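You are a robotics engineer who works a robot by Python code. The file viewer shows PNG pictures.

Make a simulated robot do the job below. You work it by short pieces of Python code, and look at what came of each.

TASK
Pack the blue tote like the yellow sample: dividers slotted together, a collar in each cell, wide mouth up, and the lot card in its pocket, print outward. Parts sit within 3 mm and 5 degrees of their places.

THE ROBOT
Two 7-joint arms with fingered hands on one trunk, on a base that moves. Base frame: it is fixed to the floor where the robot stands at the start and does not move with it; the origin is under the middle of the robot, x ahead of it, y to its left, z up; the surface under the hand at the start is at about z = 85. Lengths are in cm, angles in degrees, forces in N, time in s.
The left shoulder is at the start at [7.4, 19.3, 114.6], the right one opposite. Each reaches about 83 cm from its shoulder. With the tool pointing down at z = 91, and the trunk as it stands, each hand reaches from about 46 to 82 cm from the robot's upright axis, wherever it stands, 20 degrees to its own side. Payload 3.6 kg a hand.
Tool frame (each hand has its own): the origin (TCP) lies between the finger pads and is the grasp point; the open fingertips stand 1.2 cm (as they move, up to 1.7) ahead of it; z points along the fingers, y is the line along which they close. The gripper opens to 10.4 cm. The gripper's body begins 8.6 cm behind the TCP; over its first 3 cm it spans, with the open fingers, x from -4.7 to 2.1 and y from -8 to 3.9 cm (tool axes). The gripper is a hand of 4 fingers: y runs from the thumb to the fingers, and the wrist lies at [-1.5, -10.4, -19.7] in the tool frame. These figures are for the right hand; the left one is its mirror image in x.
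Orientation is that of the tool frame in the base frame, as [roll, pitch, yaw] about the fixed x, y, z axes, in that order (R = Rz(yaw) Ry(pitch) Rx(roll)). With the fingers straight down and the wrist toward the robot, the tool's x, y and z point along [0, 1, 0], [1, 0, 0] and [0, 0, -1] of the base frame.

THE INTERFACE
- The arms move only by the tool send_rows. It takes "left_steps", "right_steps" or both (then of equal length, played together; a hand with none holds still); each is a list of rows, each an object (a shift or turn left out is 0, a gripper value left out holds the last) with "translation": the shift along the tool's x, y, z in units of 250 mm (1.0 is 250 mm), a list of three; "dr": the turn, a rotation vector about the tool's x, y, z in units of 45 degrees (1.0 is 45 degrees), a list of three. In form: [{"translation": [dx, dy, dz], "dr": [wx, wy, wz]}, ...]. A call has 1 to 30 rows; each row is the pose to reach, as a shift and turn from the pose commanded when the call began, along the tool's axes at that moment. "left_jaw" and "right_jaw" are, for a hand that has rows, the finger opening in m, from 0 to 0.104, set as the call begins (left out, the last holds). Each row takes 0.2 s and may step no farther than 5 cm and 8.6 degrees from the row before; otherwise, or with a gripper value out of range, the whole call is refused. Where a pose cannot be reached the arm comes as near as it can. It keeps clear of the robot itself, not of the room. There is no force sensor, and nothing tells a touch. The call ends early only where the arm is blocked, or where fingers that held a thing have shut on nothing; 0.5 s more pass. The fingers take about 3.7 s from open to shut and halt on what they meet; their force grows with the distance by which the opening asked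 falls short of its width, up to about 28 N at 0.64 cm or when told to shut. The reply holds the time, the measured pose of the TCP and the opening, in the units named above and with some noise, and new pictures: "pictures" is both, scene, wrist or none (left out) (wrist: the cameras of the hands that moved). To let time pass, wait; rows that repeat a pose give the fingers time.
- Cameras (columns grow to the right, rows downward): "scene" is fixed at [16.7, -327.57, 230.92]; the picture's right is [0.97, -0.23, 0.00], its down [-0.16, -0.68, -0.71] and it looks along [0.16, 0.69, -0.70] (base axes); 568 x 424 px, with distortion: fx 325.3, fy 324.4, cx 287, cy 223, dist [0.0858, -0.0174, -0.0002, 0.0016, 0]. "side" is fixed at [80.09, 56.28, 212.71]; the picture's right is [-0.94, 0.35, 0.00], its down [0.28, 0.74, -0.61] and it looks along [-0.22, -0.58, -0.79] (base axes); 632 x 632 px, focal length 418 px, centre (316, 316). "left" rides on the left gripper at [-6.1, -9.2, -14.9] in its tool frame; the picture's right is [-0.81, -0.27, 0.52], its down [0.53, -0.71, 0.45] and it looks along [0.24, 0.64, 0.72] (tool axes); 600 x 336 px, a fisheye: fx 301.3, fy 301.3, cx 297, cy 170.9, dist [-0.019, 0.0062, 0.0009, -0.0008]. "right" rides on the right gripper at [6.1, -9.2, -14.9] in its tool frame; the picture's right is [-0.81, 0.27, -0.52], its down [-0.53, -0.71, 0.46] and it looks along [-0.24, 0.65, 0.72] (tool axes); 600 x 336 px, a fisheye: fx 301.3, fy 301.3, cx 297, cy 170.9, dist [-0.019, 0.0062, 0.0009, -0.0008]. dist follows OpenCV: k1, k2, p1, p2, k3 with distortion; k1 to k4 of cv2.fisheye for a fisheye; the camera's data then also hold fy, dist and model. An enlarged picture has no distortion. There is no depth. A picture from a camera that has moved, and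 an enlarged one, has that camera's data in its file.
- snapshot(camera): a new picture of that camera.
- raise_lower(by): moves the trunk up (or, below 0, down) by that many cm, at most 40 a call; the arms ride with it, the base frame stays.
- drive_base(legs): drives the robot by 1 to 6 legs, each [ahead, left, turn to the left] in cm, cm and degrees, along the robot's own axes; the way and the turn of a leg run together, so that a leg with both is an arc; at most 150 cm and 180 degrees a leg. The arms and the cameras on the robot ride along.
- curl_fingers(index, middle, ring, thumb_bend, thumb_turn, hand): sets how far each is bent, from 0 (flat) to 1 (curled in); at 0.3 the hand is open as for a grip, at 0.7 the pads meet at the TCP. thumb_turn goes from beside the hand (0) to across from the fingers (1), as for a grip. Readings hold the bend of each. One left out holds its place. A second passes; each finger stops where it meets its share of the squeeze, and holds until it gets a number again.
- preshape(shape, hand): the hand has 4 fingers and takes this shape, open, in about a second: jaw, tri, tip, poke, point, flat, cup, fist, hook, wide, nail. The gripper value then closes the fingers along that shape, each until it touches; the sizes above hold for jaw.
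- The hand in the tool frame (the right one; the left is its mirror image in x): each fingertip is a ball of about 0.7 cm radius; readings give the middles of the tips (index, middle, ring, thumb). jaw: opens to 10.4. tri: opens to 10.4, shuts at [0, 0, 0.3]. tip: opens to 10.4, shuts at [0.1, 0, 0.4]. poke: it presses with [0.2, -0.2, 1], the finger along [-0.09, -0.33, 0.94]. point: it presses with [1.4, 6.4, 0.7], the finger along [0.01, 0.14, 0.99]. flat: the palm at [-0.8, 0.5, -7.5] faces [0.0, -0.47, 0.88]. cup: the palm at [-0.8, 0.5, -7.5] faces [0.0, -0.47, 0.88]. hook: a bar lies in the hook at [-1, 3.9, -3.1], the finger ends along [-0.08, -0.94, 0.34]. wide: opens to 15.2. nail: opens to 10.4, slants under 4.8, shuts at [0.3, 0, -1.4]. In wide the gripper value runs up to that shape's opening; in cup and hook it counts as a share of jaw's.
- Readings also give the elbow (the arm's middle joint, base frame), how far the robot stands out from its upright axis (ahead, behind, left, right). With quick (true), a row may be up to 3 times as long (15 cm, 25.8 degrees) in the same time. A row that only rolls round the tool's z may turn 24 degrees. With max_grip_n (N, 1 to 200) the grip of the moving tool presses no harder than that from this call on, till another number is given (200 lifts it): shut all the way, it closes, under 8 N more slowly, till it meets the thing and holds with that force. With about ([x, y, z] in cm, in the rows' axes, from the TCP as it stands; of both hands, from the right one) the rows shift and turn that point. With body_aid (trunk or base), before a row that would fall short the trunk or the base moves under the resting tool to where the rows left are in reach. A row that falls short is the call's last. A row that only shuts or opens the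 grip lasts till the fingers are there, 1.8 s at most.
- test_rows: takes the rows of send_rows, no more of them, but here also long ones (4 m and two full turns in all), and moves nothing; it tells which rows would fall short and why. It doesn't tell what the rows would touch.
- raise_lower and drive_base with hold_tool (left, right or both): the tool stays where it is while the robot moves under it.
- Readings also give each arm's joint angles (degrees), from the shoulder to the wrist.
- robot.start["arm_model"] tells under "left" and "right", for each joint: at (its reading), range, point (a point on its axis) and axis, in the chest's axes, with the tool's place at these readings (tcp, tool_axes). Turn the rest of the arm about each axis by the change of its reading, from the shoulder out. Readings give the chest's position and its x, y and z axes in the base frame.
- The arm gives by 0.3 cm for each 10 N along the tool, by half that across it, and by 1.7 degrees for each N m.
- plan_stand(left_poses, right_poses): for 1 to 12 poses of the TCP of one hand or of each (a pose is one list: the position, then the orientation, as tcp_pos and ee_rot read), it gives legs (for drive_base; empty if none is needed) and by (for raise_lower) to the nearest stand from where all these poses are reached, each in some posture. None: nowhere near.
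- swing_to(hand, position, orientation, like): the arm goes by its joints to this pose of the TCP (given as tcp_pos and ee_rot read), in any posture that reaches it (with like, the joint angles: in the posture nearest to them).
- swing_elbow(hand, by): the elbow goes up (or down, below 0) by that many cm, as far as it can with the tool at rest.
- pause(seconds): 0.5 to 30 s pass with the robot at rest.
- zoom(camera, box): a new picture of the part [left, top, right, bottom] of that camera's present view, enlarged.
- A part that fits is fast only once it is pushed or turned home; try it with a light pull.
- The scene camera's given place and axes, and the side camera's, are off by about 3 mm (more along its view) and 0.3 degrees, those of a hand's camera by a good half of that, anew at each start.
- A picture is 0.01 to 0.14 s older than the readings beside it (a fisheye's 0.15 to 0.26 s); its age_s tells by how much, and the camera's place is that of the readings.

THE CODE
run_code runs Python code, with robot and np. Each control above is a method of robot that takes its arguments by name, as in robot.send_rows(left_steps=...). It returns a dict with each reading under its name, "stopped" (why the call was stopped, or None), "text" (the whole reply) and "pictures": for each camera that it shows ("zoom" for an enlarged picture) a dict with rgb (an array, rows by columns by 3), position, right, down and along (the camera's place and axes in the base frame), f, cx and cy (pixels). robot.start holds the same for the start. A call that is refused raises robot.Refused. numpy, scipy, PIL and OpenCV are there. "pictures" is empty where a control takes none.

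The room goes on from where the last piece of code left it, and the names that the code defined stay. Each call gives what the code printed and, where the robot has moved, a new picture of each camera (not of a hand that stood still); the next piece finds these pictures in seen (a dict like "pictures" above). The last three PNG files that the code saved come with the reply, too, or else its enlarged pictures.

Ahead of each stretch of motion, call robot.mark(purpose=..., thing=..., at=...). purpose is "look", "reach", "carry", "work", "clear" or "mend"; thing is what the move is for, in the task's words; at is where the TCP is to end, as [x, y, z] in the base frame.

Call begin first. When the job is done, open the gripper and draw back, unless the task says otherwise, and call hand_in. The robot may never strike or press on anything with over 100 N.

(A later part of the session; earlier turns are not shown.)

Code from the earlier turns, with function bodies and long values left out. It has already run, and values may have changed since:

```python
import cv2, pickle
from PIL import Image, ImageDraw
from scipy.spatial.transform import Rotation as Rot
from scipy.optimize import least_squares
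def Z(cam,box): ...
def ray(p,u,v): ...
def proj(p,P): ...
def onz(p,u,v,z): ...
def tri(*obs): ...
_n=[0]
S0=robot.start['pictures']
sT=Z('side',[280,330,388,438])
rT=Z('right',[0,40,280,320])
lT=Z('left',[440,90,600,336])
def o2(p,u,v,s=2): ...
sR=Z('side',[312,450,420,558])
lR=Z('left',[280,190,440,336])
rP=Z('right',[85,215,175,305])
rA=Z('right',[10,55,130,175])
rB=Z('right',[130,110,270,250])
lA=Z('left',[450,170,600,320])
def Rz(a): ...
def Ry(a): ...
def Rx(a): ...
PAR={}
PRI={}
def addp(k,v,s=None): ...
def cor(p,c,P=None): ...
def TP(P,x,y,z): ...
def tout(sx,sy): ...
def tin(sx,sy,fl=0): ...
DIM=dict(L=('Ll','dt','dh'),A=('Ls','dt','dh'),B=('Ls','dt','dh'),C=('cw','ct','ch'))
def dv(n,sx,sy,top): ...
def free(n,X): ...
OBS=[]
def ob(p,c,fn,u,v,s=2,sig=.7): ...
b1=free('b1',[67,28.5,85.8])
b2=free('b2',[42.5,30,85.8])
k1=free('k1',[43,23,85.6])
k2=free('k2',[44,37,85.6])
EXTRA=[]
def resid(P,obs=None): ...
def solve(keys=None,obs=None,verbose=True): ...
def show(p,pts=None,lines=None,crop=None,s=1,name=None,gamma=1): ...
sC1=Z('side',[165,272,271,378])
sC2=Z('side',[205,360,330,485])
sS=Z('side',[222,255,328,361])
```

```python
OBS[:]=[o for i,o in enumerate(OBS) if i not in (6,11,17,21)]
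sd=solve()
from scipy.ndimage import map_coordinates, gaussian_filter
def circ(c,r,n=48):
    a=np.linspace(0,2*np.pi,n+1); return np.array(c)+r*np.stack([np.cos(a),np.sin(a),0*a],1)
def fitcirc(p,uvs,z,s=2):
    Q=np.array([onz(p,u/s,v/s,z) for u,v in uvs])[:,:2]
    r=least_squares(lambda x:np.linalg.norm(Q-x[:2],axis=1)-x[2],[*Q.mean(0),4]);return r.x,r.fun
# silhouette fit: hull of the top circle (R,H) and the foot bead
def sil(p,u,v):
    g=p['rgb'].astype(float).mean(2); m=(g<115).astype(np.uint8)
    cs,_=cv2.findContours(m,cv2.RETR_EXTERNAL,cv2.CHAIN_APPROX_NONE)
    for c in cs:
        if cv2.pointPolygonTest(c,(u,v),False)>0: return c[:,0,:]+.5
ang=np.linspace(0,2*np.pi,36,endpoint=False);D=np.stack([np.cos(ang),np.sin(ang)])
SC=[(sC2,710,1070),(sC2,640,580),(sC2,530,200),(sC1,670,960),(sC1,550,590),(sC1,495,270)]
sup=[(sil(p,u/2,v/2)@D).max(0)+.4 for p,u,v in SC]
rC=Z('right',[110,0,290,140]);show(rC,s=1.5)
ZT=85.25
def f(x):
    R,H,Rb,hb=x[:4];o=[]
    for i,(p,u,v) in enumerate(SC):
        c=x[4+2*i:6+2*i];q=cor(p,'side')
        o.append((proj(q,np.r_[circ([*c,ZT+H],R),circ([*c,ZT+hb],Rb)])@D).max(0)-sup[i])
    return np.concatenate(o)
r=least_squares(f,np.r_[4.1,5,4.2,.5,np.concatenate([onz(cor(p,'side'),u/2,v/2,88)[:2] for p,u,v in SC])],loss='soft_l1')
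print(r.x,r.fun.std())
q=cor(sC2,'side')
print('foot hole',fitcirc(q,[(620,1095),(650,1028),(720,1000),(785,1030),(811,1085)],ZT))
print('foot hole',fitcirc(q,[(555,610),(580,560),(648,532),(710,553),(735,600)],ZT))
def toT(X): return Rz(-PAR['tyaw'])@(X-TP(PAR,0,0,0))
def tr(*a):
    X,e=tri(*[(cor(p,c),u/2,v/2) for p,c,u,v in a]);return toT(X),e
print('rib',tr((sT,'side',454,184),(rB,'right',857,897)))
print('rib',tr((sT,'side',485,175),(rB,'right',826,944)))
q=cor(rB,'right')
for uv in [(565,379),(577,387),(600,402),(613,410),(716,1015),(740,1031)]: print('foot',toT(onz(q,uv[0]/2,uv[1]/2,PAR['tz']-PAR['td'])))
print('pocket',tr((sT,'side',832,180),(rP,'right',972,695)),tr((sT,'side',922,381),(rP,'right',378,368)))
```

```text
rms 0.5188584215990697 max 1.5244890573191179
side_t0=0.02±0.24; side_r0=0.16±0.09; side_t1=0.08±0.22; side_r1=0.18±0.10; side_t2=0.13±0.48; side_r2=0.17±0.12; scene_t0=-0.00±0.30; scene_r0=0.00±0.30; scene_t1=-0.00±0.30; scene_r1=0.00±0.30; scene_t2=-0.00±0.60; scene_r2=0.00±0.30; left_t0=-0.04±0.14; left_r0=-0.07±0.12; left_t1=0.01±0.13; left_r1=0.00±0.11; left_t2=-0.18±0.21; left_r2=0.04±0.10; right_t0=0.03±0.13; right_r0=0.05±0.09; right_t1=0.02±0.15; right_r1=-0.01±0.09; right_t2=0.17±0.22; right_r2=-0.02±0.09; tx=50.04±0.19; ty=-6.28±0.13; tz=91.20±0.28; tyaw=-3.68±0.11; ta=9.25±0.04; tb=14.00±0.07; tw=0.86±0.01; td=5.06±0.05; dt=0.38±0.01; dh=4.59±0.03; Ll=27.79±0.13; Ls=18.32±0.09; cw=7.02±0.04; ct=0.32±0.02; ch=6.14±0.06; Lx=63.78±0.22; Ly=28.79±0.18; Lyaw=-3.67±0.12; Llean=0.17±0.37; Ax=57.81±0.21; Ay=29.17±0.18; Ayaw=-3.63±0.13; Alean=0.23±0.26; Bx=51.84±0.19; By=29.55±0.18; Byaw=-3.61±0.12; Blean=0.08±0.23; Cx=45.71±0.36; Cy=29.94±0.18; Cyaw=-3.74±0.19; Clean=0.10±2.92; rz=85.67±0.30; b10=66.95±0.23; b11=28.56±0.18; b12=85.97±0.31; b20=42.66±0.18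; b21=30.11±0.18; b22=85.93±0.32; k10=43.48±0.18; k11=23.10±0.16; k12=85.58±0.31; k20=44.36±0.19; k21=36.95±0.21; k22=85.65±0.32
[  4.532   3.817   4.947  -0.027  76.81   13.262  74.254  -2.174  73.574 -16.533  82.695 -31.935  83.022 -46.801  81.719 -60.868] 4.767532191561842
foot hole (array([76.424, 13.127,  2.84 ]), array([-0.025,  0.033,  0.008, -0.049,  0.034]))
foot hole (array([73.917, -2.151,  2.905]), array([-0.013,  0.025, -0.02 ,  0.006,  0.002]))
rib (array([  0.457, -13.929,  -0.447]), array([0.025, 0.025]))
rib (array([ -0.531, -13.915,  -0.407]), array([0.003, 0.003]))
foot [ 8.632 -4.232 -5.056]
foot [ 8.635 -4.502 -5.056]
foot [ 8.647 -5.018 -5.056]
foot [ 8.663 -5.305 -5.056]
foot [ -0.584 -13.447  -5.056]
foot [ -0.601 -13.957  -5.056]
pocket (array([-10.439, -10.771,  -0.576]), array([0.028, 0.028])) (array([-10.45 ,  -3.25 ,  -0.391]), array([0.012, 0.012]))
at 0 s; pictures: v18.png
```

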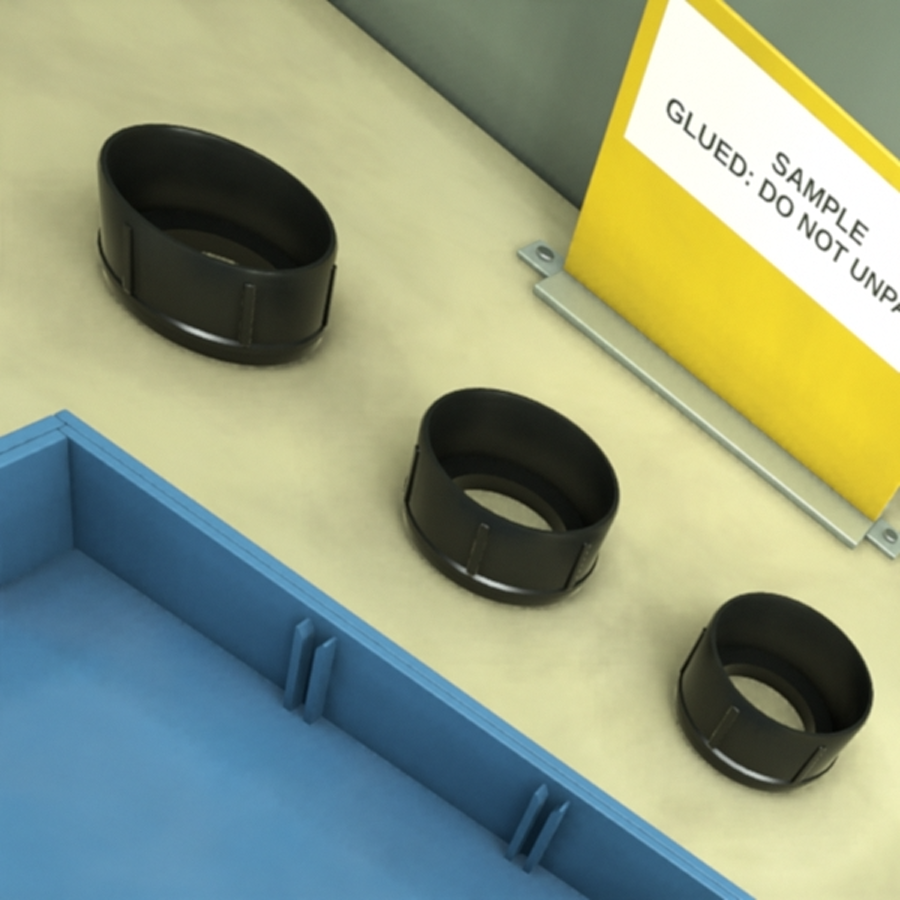

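```python
RIM=[(sC2,[(560,1060),(590,960),(650,913),(715,902),(790,925),(838,980),(852,1040),(820,1135),(760,1181),(695,1192),(620,1166),(575,1115)]),
(sC2,[(499,565),(525,490),(580,445),(643,431),(715,450),(758,497),(769,545),(740,625),(685,668),(625,681),(555,662),(512,615)]),
(sC2,[(401,190),(425,120),(475,78),(537,63),(600,78),(643,120),(654,165),(628,235),(575,272),(518,283),(455,268),(413,230)]),
(sC1,[(519,942),(545,868),(605,820),(675,805),(745,820),(790,862),(802,905),(775,980),(715,1026),(645,1041),(575,1025),(531,985)]),
(sC1,[(406,575),(432,505),(490,463),(558,449),(625,463),(668,500),(679,538),(652,605),(595,647),(528,660),(460,646),(417,610)]),
(sC1,[(355,252),(380,188),(437,148),(502,135),(565,147),(605,180),(616,213),(590,275),(535,313),(470,325),(405,313),(365,283)])]
RR=[[(98,165),(110,135),(155,123),(220,138),(290,180),(328,220),(337,245),(320,268),(270,275),(200,255),(130,210)],
[(420,425),(440,397),(480,387),(540,402),(595,443),(619,493),(605,525),(560,538),(490,516),(440,472)],
[(706,640),(722,605),(760,592),(815,608),(858,648),(873,692),(858,725),(820,737),(765,720),(722,680)]]
for i in range(3):
    def f(x):
        o=[]
        for p,c,pts,s in((RIM[i][0],'side',RIM[i][1],2),(rC,'right',RR[i],1.5)):
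            q=cor(p,c);Q=np.array([onz(q,u/s,v/s,x[2]) for u,v in pts]);o.append(np.linalg.norm(Q[:,:2]-x[:2],axis=1)-x[3])
        return np.concatenate(o)
    r=least_squares(f,[75,13-15*i,90,4.1]);print(r.x,r.fun.std())
for p,pts in RIM:
    x,e=fitcirc(cor(p,'side'),pts,90.1);print(x,e.std())
q=cor(sS,'side')
for uv in [(310,245),(913,212),(961,922),(286,964)]: print('sample',onz(q,uv[0]/2,uv[1]/2,90.7))
q=cor(S0['side'],'side')
for uv in [(319,253),(468,585),(167,286),(205,600)]: print('table',onz(q,*uv,85.25))
print('tape',onz(q,330,322,88), 'sign',onz(q,205,400,86),onz(q,213,470,86))
print(tri((cor(rC,'right'),623/1.5,135/1.5),(cor(rC,'right'),566/1.5,268/1.5))[0])
print('sign top',tri((cor(c_right,'right'),1095/2,721/2),(q,197,445)))
q=cor(lT,'left')
print('toe',onz(q,750/2,735/2,2),onz(q,900/2,700/2,2))
```

```text
[76.325 13.242 89.965  4.156] 0.10366929370800987
[73.843 -2.084 89.982  4.174] 0.038667904424255335
[ 73.157 -16.278  90.      4.169] 0.058500410969430365
[76.341 13.268  4.198] 0.05734592568370793
[73.844 -2.019  4.17 ] 0.012420346556192707
[ 73.174 -16.238   4.154] 0.02635963110628194
[ 82.144 -31.556   4.141] 0.03066661211708632
[ 82.467 -46.332   4.178] 0.037508044741511704
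[ 81.353 -60.276   4.19 ] 0.03339047216679759
sample [ 63.807 -61.945  90.7  ]
sample [ 44.367 -56.137  90.7  ]
sample [ 52.914 -27.71   90.7  ]
sample [ 72.316 -33.488  90.7  ]
table [ 30.378 -69.272  85.25 ]
table [39.214 59.179 85.25 ]
table [ 95.638 -73.397  85.25 ]
table [103.025  38.106  85.25 ]
tape [ 41.106 -30.378  88.   ] sign [ 91.569 -16.469  86.   ] [94.052  7.146 86.   ]
[ 33.207 -15.342 124.338]
sign top (array([ 94.687,   5.654, 102.213]), array([0.342, 0.342]))
toe [9.243 9.606 2.   ] [  9.255 -10.133   2.   ]
at 0 s; pictures: none, as the robot has not moved
```

```python
np.set_printoptions(precision=2)
COL=np.array([[76.33,13.24],[73.84,-2.08],[73.16,-16.29],[82.15,-31.62],[82.47,-46.41],[81.35,-60.37]])
def RE(e): return Rot.from_euler('xyz',e,degrees=True).as_matrix()
def ER(R): return Rot.from_matrix(R).as_euler('xyz',degrees=True)
def DOWN(h,tilt=0): # heading of tool y in the base frame; tilt about tool x
    return RE([180,0,90+h])@Rx(tilt)
CMD={'left':[np.array([53.65,22.85,118.68]),DOWN(0)],'right':[np.array([42.2,-21.42,109.53]),DOWN(0)]}
def rows(h,poses):
    p0,R0=CMD[h]
    return [dict(translation=(R0.T@(np.array(p)-p0)/25).tolist(),dr=(Rot.from_matrix(R0.T@R).as_rotvec(degrees=True)/45).tolist()) for p,R in poses]
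def test(h,poses):
    r=robot.test_rows(**{h+'_steps':rows(h,poses)});print(r['text']);return r
Y=-3.68
r=test('left',[([63.8,28.8,95],DOWN(Y)),([63.8,28.8,89],DOWN(Y)),([63.8,28.8,98],DOWN(Y)),([50,-6.3,98],DOWN(Y)),([50,-6.3,89.5],DOWN(Y)),([50,-6.3,97],DOWN(Y)),
 ([57.8,29,97],DOWN(Y)),([57.8,29,89],DOWN(Y)),([57.8,29,98],DOWN(Y)),([49.7,-11,98],DOWN(Y-90)),([49.7,-11,89.5],DOWN(Y-90)),([49.7,-11,98],DOWN(Y-90)),
 ([51.8,29,97],DOWN(Y)),([51.8,29,89],DOWN(Y)),([51.8,29,98],DOWN(Y)),([50.3,-1.6,98],DOWN(Y-90)),([50.3,-1.6,89.5],DOWN(Y-90)),([50.3,-1.6,98],DOWN(Y-90)),
 ([45.7,30,98],DOWN(Y)),([45.7,30,91],DOWN(Y)),([45.7,30,98],DOWN(Y)),([39.2,-12.6,99],DOWN(Y)),([39.2,-12.6,93],DOWN(Y)),([39.2,-12.6,99],DOWN(Y)),
 ([76.3,13.2,97],DOWN(Y-45)),([76.3,13.2,89],DOWN(Y-45)),([73.8,-2,89],DOWN(Y-45)),([73.2,-16.3,89],DOWN(Y-45))])
print({k:v for k,v in r.items() if k!='text'})
r=test('right',[([*c,89],DOWN(Y+45)) for c in COL])
r=test('right',[([*c,89],DOWN(Y-45)) for c in COL])
def cell(i,j): return TP(PAR,i*4.725,j*9.467,0)[:2]
for i in(1,-1):
    for j in(1,0,-1): print(i,j,cell(i,j))
for hd in(45,-45):
    print(robot.plan_stand(right_poses=[[*c,89,180,0,90+Y+hd] for c in list(COL[3:])+[cell(1,-1),cell(-1,-1),cell(-1,0)]])['text'])
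```

```text
Traceback (most recent call last):
  File "code14", line 15, in <module>
    r=test('left',[([63.8,28.8,95],DOWN(Y)),([63.8,28.8,89],DOWN(Y)),([63.8,28.8,98],DOWN(Y)),([50,-6.3,98],DOWN(Y)),([50,-6.3,89.5],DOWN(Y)),([50,-6.3,97],DOWN(Y)),
  File "code14", line 13, in test
    r=robot.test_rows(**{h+'_steps':rows(h,poses)});print(r['text']);return r
Refused: row 23 goes too far
at 0 s; pictures: scene, side
```

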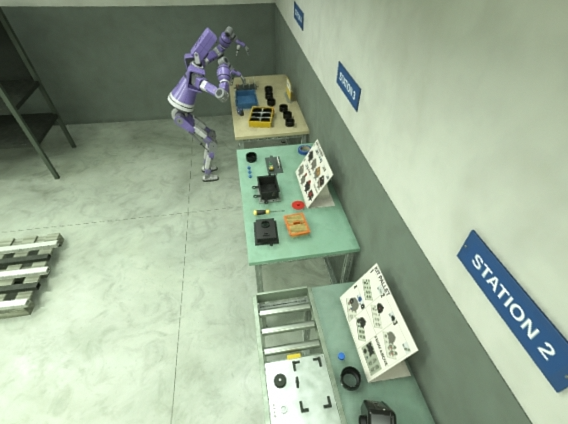

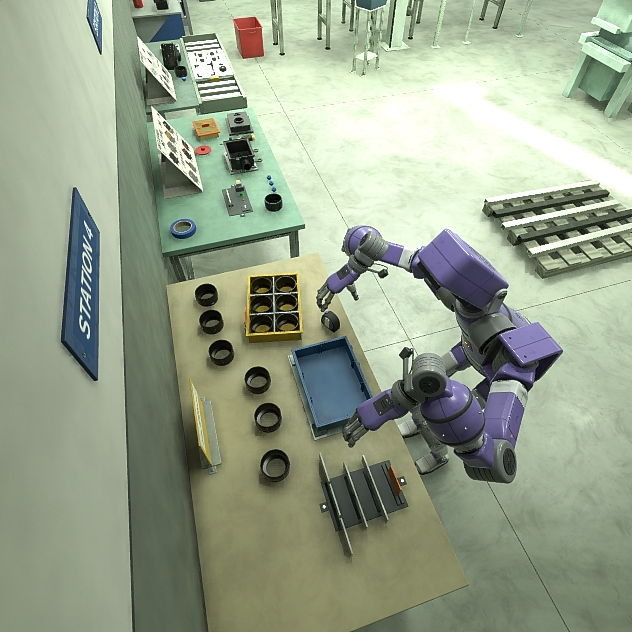

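```python
r=test('left',[([63.8,28.8,95],DOWN(Y)),([63.8,28.8,89],DOWN(Y)),([63.8,28.8,98],DOWN(Y)),([50,-6.3,98],DOWN(Y)),([50,-6.3,89.5],DOWN(Y)),([50,-6.3,97],DOWN(Y)),
 ([57.8,29,97],DOWN(Y)),([57.8,29,89],DOWN(Y)),([57.8,29,98],DOWN(Y)),([49.7,-11,98],DOWN(Y-90)),([49.7,-11,89.5],DOWN(Y-90)),([49.7,-11,98],DOWN(Y-90)),
 ([51.8,29,97],DOWN(Y)),([51.8,29,89],DOWN(Y)),([51.8,29,98],DOWN(Y)),([50.3,-1.6,98],DOWN(Y-90)),([50.3,-1.6,89.5],DOWN(Y-90)),([50.3,-1.6,98],DOWN(Y-90))])
r=test('left',[([45.7,30,98],DOWN(Y)),([45.7,30,91],DOWN(Y)),([45.7,30,98],DOWN(Y)),([39.2,-12.6,99],DOWN(Y)),([39.2,-12.6,93],DOWN(Y)),([39.2,-12.6,99],DOWN(Y))])
r=test('left',[([76.3,13.2,97],DOWN(Y-45)),([76.3,13.2,89],DOWN(Y-45)),([73.8,-2,89],DOWN(Y-45)),([73.2,-16.3,89],DOWN(Y-45))])
print({k:v for k,v in r.items() if k!='text'})
r=test('right',[([*c,89],DOWN(Y+45)) for c in COL[1:]])
r=test('right',[([*c,89],DOWN(Y-45)) for c in COL[1:]])
def cell(i,j): return TP(PAR,i*4.725,j*9.467,0)[:2]
for i in(1,-1):
    for j in(1,0,-1): print(i,j,cell(i,j))
for hd in(45,-45):
    print(robot.plan_stand(right_poses=[[*map(float,c),89,180,0,90+Y+hd] for c in list(COL[3:])+[cell(1,-1),cell(-1,-1),cell(-1,0)]])['text'])
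```

```text
every row is in reach
left fingertips at the last pose, as now bent (base frame): [[49.2, -7.4, 97.7], [50.9, -7.6, 97.6], [52.6, -7.9, 98.0], [50.6, 4.2, 97.8]]
every row is in reach
left fingertips at the last pose, as now bent (base frame): [[44.8, -13.7, 98.7], [45.1, -12.0, 98.6], [45.3, -10.3, 99.0], [33.2, -12.3, 98.8]]
left hand would fall short: row 1, 2, 3, 4 (row 1: the arm is stretched; short by 2.9 cm and 4.0 degrees; no clear posture reaches the last pose from here; it does with the base 10.0 cm ahead and 0.0 to the left and the trunk moved by -15.0; with body_aid the robot looks for a place from which the rows are in reach)
left fingertips at the last pose, as now bent (base frame): [[76.5, -21.1, 88.7], [77.8, -20.1, 88.6], [79.2, -19.0, 89.0], [69.2, -11.9, 88.8]]
{'stopped': None, 'left hand would fall short': 'row 1, 2, 3, 4 (row 1: the arm is stretched; short by 2.9 cm and 4.0 degrees; no clear posture reaches the last pose from here; it does with the base 10.0 cm ahead and 0.0 to the left and the trunk moved by -15.0; with body_aid the robot looks for a place from which the rows are in reach)', 'left fingertips at the last pose, as now bent (base frame)': [[76.5, -21.1, 88.7], [77.8, -20.1, 88.6], [79.2, -19.0, 89.0], [69.2, -11.9, 88.8]], 'pictures': {}}
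right hand would fall short: row 1, 2, 3, 4, 5 (row 1: joint 7 at its end (1 is at the shoulder); short by 6.8 cm and 7.0 degrees; no clear posture reaches the last pose from here; it does with the base 21.2 cm ahead and -21.2 to the left; with body_aid the robot looks for a place from which the rows are in reach)
right fingertips at the last pose, as now bent (base frame): [[85.3, -56.1, 88.7], [86.5, -57.4, 88.6], [87.7, -58.6, 89.0], [77.0, -64.3, 88.8]]
right hand would fall short: row 1, 2, 3, 4, 5 (row 1: the arm is stretched; short by 3.0 cm and 3.0 degrees; no clear posture reaches the last pose from here; it does with the base 14.1 cm ahead and -14.1 to the left; with body_aid the robot looks for a place from which the rows are in reach)
right fingertips at the last pose, as now bent (base frame): [[85.7, -64.4, 88.7], [84.5, -65.6, 88.6], [83.2, -66.7, 89.0], [77.5, -56.0, 88.8]]
1 1 [55.36  2.86]
1 0 [54.75 -6.58]
1 -1 [ 54.15 -16.03]
-1 1 [45.93  3.47]
-1 0 [45.32 -5.98]
-1 -1 [ 44.72 -15.42]
legs: [[22.5, -30.0, 0.0], [0.0, 0.0, 15.0]]
by: 0.0
legs: [[22.5, -22.5, 0.0], [0.0, 0.0, 15.0]]
by: 0.0
at 0 s; pictures: scene, side
```

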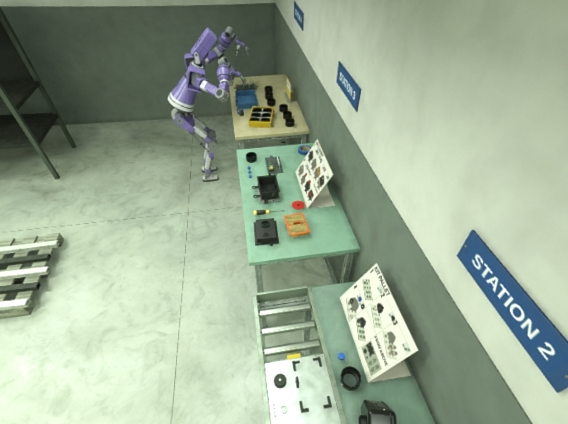

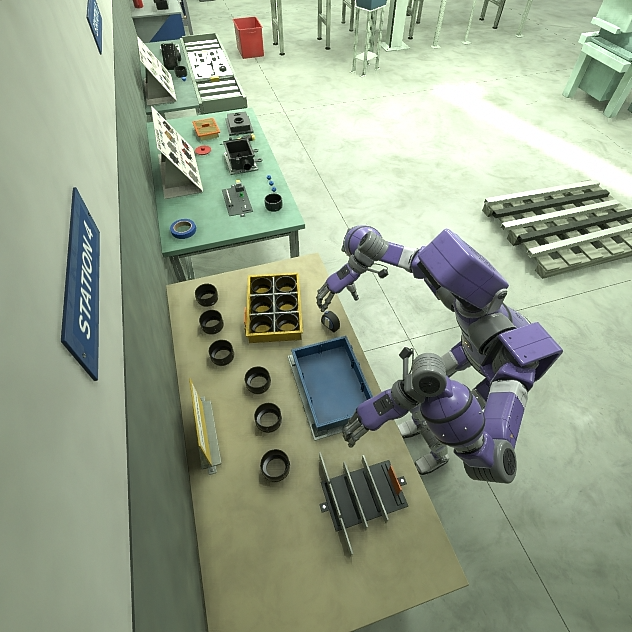

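```python
from scipy.spatial.transform import Slerp
LOG=[]
def path(h,wps,blend=3.,v=4.2,w=7.5,acc=1.3,vend=None,dend=3.,vstart=None,dstart=2.):
    P=[CMD[h][0]]+[np.array(p,float) for p,_ in wps]; R0=CMD[h][1]
    V=[np.zeros(3)]+[Rot.from_matrix(R@R0.T).as_rotvec(degrees=True) for _,R in wps]
    X=np.c_[P,np.array(V)*v/w]; pts=[X[0]]
    bl=np.broadcast_to(blend,(max(len(X)-2,0),))
    for i in range(1,len(X)-1):
        a,b=X[i-1]-X[i],X[i+1]-X[i];la,lb=np.linalg.norm(a),np.linalg.norm(b)
        da=min(bl[i-1]*(2.5 if la>2*lb else 1),la*(.95 if i==1 else .5));db=min(bl[i-1]*(2.5 if lb>2*la else 1),lb*(.95 if i==len(X)-2 else .5))
        A,B=X[i]+a/la*da,X[i]+b/lb*db
        pts+=list(np.linspace(pts[-1],A,60)[1:])
        for t in np.linspace(0,1,40)[1:]: pts.append((1-t)**2*A+2*t*(1-t)*X[i]+t*t*B)
    pts+=list(np.linspace(pts[-1],X[-1],80)[1:]);pts=np.array(pts)
    ds=np.linalg.norm(np.diff(pts,axis=0),axis=1);k=np.r_[True,ds>1e-9];pts=pts[k];ds=ds[k[1:]];s=np.r_[0,np.cumsum(ds)]
    vm=np.full(len(s),float(v))
    if vend: vm[s>s[-1]-dend]=vend
    if vstart: vm[s<dstart]=np.minimum(vm[s<dstart],vstart)
    vm[0]=vm[-1]=0
    for i in range(1,len(s)): vm[i]=min(vm[i],np.sqrt(vm[i-1]**2+2*acc*ds[i-1]))
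    for i in range(len(s)-2,-1,-1): vm[i]=min(vm[i],np.sqrt(vm[i+1]**2+2*acc*ds[i]))
    t=np.r_[0,np.cumsum(2*ds/(vm[1:]+vm[:-1]))];n=int(np.ceil(t[-1]))
    T=np.linspace(0,t[-1],n+1)[1:];Q=np.stack([np.interp(T,t,pts[:,j]) for j in range(6)],1)
    return [(q[:3],Rot.from_rotvec(q[3:]*w/v,degrees=True).as_matrix()@R0) for q in Q]
def rep(r,h):
    print(h,'t',r['time'],'stop',r['stopped'],'tcp',r[h+'_tcp_pos'],r[h+'_ee_rot'],'cmd',CMD[h][0],ER(CMD[h][1]),'open',r[h+'_opening'],'\n  tips',r[h+'_fingertips'],'q',r[h+'_joint angles'],'chest',r['chest position'])
    ex=[k for k in r if k not in robot.start]
    if ex: print({k:r[k] for k in ex})
def send(h,poses,jaw=None,quiet=False,**kw):
    global LAST
    for i in range(0,len(poses),30):
        ch=poses[i:i+30];a={h+'_steps':rows(h,ch)}
        if jaw is not None and i==0: a[h+'_jaw']=jaw/100
        r=robot.send_rows(**a,**kw);CMD[h]=[np.array(ch[-1][0],float),ch[-1][1]];LAST=r
        LOG.append((h,CMD[h],{k:v for k,v in r.items() if k!='pictures'}))
        if not quiet or r['stopped']: rep(r,h)
        if r['stopped']: raise RuntimeError(r['text'])
    return r
def go(h,wps,jaw=None,grip=None,**kw):
    return send(h,path(h,wps,**kw),jaw,**({'max_grip_n':grip} if grip else {}))
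def jaw(h,o,n=1,**kw): return send(h,[tuple(CMD[h])]*n,o,**kw)
def mark(p,t,at): robot.mark(purpose=p,thing=t,at=[round(float(a),2) for a in at])
gL=np.array([PAR['Lx'],PAR['Ly']-.3,89.2])
mark('reach','long divider',gL)
r=go('left',[(gL+[0,0,11],DOWN(Y)),(gL+[0,0,4.5],DOWN(Y))],jaw=3.2,blend=4)
```

```text
left t 2.5 stop None tcp [63.54, 28.19, 93.43] [179.9, 0.1, 86.5] cmd [63.78 28.49 93.7 ] [-180.      0.     86.32] open 3.08 
  tips [[-0.56, 2.27, 0.4], [1.11, 2.25, 0.39], [2.69, 2.33, -0.02], [0.01, -2.37, 0.27]] q [94.0, 51.2, -54.3, 88.3, 56.7, -70.7, 27.4] chest [5.71, -0.02, 115.64]
{"left joints allow a turn about the tool's z of": [80.0, -120.0]}
at 2 s; pictures: scene, left, side
```

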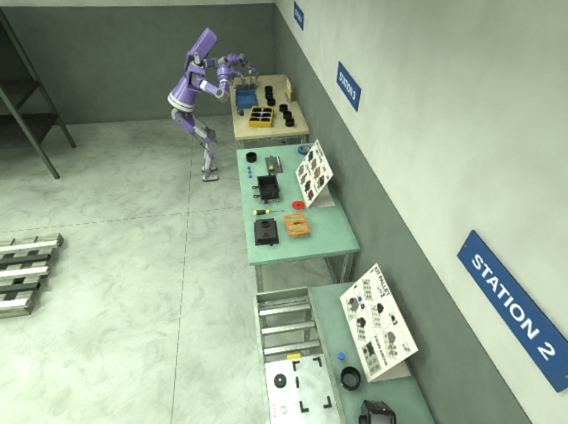

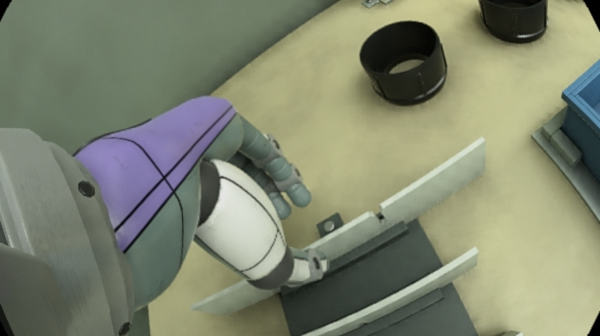

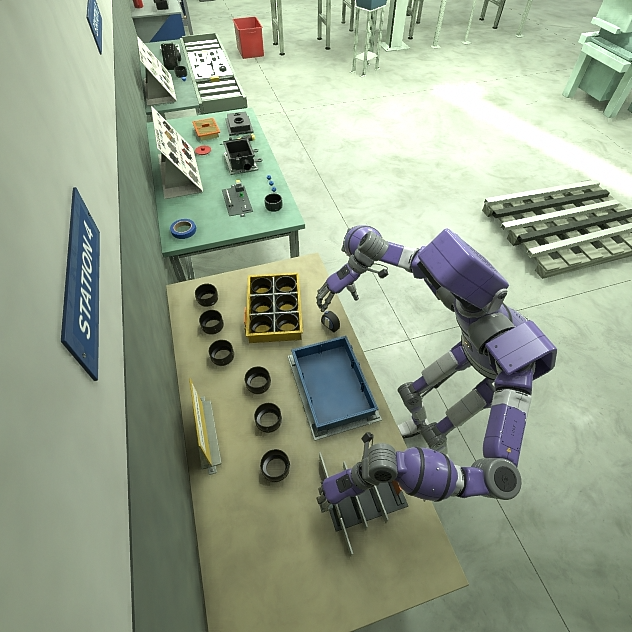

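```python
def camoff(r,h,p):
    R=RE(r[h+'_ee_rot']);return R.T@(p['position']-r[h+'_tcp_pos']),R.T@np.stack([p['right'],p['down'],p['along']],1)
np.set_printoptions(precision=4)
print(camoff(r,'left',seen['left']));print(camoff(robot.start,'left',S0['left']));print(camoff(robot.start,'right',S0['right']))
np.set_printoptions(precision=2)
print(r['text'])
def box(fn,P=None):
    P=P or PAR
    g=lambda *a:fn(*a)(P)
    return [[g(-1,-1,t),g(1,-1,t),g(1,1,t),g(-1,1,t),g(-1,-1,t)] for t in(0,1)]+[[g(a,b,0),g(a,b,1)] for a in(-1,1) for b in(-1,1)]
def dvbox(n): return box(lambda *a:dv(n,*a))
def totel():
    c=[(1,1),(1,-1),(-1,-1),(-1,1),(1,1)]
    return [[tout(*a)(PAR) for a in c],[tin(*a)(PAR) for a in c]]
l1=Z('left',[400,100,590,290]);l2=Z('left',[180,180,336,336])
for p in(l1,l2): show(cor(p,'left'),pts=np.concatenate(dvbox('L')[:2]+dvbox('A')[:2]+totel()+[[b1(PAR)]]),s=2)
```

```text
(array([ -6.1338,  -9.0881, -14.9252]), array([[-0.8107,  0.5329,  0.242 ],
       [-0.2764, -0.7131,  0.6442],
       [ 0.5159,  0.4554,  0.7255]]))
(array([ -6.2563,  -9.07  , -15.0391]), array([[-0.8102,  0.5328,  0.2445],
       [-0.2751, -0.7139,  0.6439],
       [ 0.5176,  0.4545,  0.725 ]]))
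(array([  6.21,  -8.99, -14.95]), array([[-0.8107, -0.5321, -0.2443],
       [ 0.2737, -0.7133,  0.6452],
       [-0.5176,  0.4561,  0.724 ]]))
time: 2.5
left_tcp_pos: [63.54, 28.19, 93.43]
left_ee_rot: [179.9, 0.1, 86.5]
left_opening: 3.08
left_shape: jaw
left_bend: [0.58, 0.58, 0.57, 0.58, 1.0]
left_fingertips: [[-0.56, 2.27, 0.4], [1.11, 2.25, 0.39], [2.69, 2.33, -0.02], [0.01, -2.37, 0.27]]
left_joint angles: [94.0, 51.2, -54.3, 88.3, 56.7, -70.7, 27.4]
left_elbow: [27.57, 42.1, 106.92]
right_tcp_pos: [42.09, -21.48, 109.51]
right_ee_rot: [-180.0, 0.0, 90.0]
right_opening: 10.37
right_shape: jaw
right_bend: [0.3, 0.3, 0.3, 0.3, 0.97]
right_fingertips: [[0.65, 5.79, 0.27], [-1.16, 5.84, 0.39], [-2.76, 5.87, -0.02], [-0.01, -5.94, 0.19]]
right_joint angles: [99.5, 55.8, -29.8, 134.6, -106.0, 114.8, -120.8]
right_elbow: [26.06, -43.92, 110.78]
left joints allow a turn about the tool's z of: [80.0, -120.0]
trunk travel left (down, up): [-38.0, 15.6]
robot x, y, heading: [-0.2, 0.0, 0.1]
stands out: [69.6, 26.4, 49.6, 51.9]
chest position: [5.71, -0.02, 115.64]
chest axes: [[0.8684, 0.0, -0.4959], [0.0, 1.0, 0.0], [0.4959, 0.0, 0.8684]]
at 2 s; pictures: v19.png, v20.png
```

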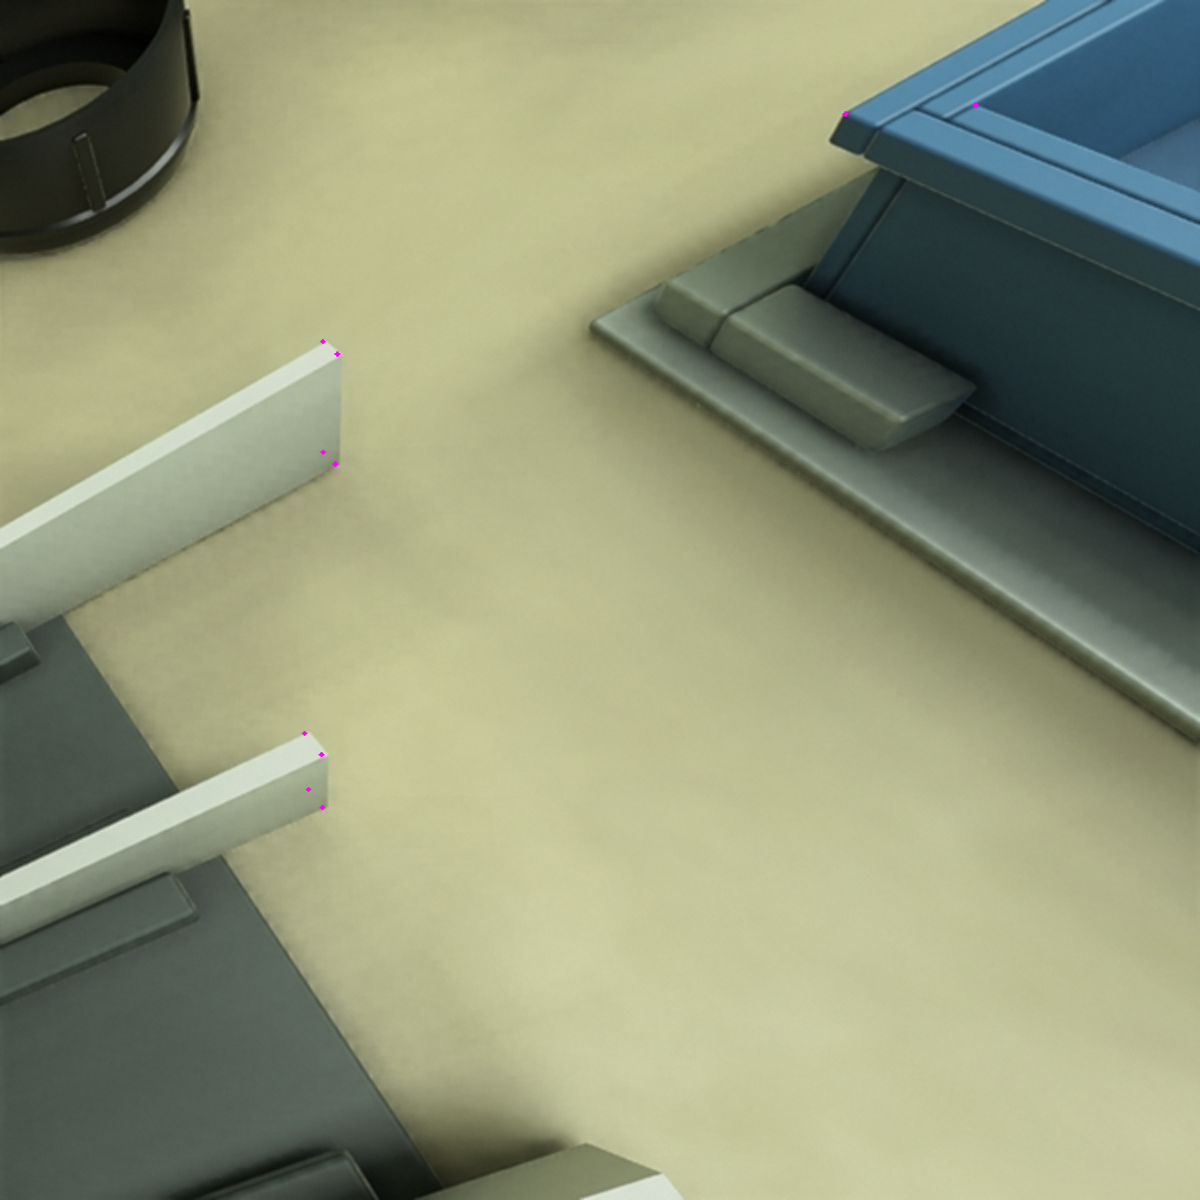

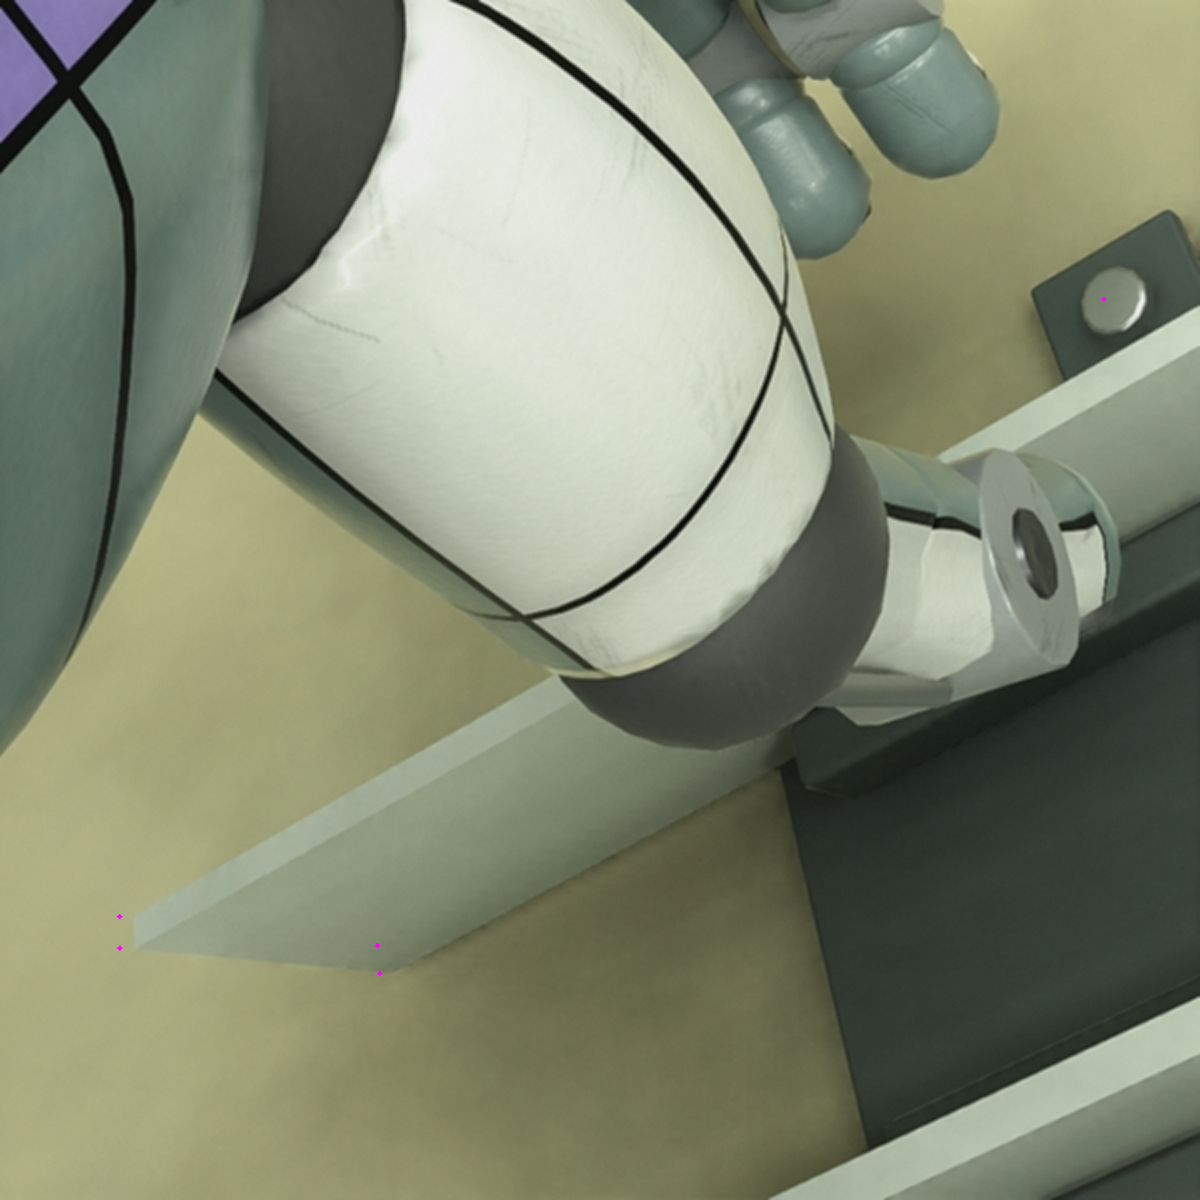

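```python
for fn,u,v in [(dv('L',1,-1,1),327,341),(dv('L',-1,-1,1),342,355),(dv('L',-1,-1,0),339,464),(dv('A',1,-1,1),310,733),(dv('A',-1,-1,1),327,755),(dv('A',-1,-1,0),328,807),(tout(1,1),844,115),(tin(1,1),977,106)]: ob(l1,'left',fn,u,v)
for fn,u,v in [(dv('L',1,1,1),134,916),(dv('L',-1,1,1),135,949),(dv('L',-1,1,0),394,973),(b1,1112,299)]: ob(l2,'left',fn,u,v,sig=1)
sd=solve()
def orth(M):
    U,_,Vt=np.linalg.svd(M);return U@Vt
BT={'left':orth(np.array([[-0.8105,0.5326,0.2436],[-0.2751,-0.7134,0.6444],[0.5170,0.4553,0.7248]]))}
BT['right']=np.diag([-1,1,1])@BT['left']@np.diag([-1,1,1])
CT={'left':np.array([-6.13,-9.16,-14.93]),'right':np.array([6.13,-9.16,-14.93])}
def tcpof(p,h):
    R=orth(np.stack([p['right'],p['down'],p['along']],1))@BT[h].T
    return p['position']-R@CT[h],R
for p in(S0['left'],l1): t,R=tcpof(p,'left');print(t,ER(R))
t,R=tcpof(l1,'left')
tips=np.array(LAST['left_fingertips'])@R.T+t
q=cor(l2,'left');print(proj(q,tips)*2, proj(l2,tips)*2)
```

```text
rms 0.620483201522321 max 2.188176638643345
side_t0=0.02±0.23; side_r0=0.21±0.08; side_t1=0.04±0.22; side_r1=0.28±0.10; side_t2=-0.15±0.22; side_r2=0.34±0.11; scene_t0=0.00±0.30; scene_r0=0.00±0.30; scene_t1=-0.00±0.30; scene_r1=-0.00±0.30; scene_t2=-0.00±0.60; scene_r2=-0.00±0.30; left_t0=-0.14±0.14; left_r0=-0.01±0.04; left_t1=0.10±0.13; left_r1=0.27±0.05; left_t2=-0.27±0.20; left_r2=0.18±0.10; right_t0=0.04±0.13; right_r0=-0.14±0.08; right_t1=0.24±0.15; right_r1=0.06±0.08; right_t2=-0.04±0.21; right_r2=0.06±0.08; tx=49.79±0.17; ty=-6.40±0.13; tz=91.09±0.19; tyaw=-3.89±0.10; ta=9.28±0.02; tb=14.05±0.02; tw=0.88±0.01; td=5.08±0.04; dt=0.39±0.01; dh=4.61±0.02; Ll=27.86±0.05; Ls=18.37±0.03; cw=7.04±0.02; ct=0.32±0.02; ch=6.23±0.05; Lx=63.68±0.17; Ly=28.73±0.13; Lyaw=-3.82±0.11; Llean=0.24±0.24; Ax=57.70±0.17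; Ay=29.16±0.13; Ayaw=-3.83±0.12; Alean=0.32±0.21; Bx=51.72±0.17; By=29.57±0.13; Byaw=-3.82±0.12; Blean=0.17±0.22; Cx=45.58±0.36; Cy=29.98±0.14; Cyaw=-3.98±0.19; Clean=0.11±2.92; rz=85.50±0.19; b10=66.87±0.18; b11=28.51±0.14; b12=85.82±0.20; b20=42.51±0.17; b21=30.16±0.14; b22=85.83±0.21; k10=43.31±0.17; k11=23.13±0.14; k12=85.44±0.20; k20=44.25±0.18; k21=37.01±0.14; k22=85.54±0.21
[ 53.67  22.83 118.73] [-179.97    0.05   90.02]
[63.61 28.15 93.41] [179.94   0.16  86.43]
[[ 935.18  102.27]
 [ 807.84  183.98]
 [ 667.49  238.55]
 [1026.75  527.42]] [[ 931.08  114.75]
 [ 802.02  196.86]
 [ 659.81  251.51]
 [1020.6   549.39]]
at 2 s; pictures: none, as the robot has not moved
```

```python
Y=-3.82
CMD['left']=[np.array([63.6,28.17,93.42]),RE([179.97,0.1,86.4])]
gL=np.array([63.68,28.43,89.05])
mark('reach','long divider',gL)
go('left',[(gL,DOWN(Y))],acc=.9)
r=jaw('left',0,max_grip_n=20,pictures='wrist')
def here(h):
    p=robot.snapshot(camera=h)['pictures'][h];t,R=tcpof(p,h);print('by camera',t,ER(R),'cmd',CMD[h][0],ER(CMD[h][1]));return t,R
here('left')
l3=Z('left',[400,70,600,270]);l4=Z('left',[130,150,330,336])
for p in(l3,l4): show(cor(p,'left'),pts=np.concatenate(dvbox('L')[:2]+dvbox('A')[:2]+totel()+[[b1(PAR)]]),s=2)
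```

```text
left t 3.9 stop None tcp [63.71, 28.49, 89.2] [-179.9, 0.1, 85.9] cmd [63.68 28.43 89.05] [-180.      0.     86.18] open 3.05 
  tips [[-0.56, 2.27, 0.4], [1.11, 2.25, 0.39], [2.69, 2.33, -0.02], [0.01, -2.37, 0.27]] q [89.6, 50.8, -54.9, 86.4, 55.0, -65.5, 26.4] chest [5.71, -0.02, 115.64]
{"left joints allow a turn about the tool's z of": [70.0, -120.0]}
left t 5.8 stop None tcp [63.8, 28.53, 89.28] [-179.9, -0.2, 85.7] cmd [63.68 28.43 89.05] [-180.      0.     86.18] open 0.01 
  tips [[-0.58, 0.47, 0.49], [1.06, 0.39, 0.32], [2.83, 0.4, 0.12], [0.01, -0.78, 0.36]] q [89.7, 50.7, -54.9, 86.3, 54.9, -65.4, 26.2] chest [5.73, -0.04, 115.64]
{"left joints allow a turn about the tool's z of": [70.0, -120.0]}
by camera [63.89 28.52 89.32] [179.93  -0.17  85.77] cmd [63.68 28.43 89.05] [-180.      0.     86.18]
at 6 s; pictures: scene, left, side, v21.png, v22.png
```

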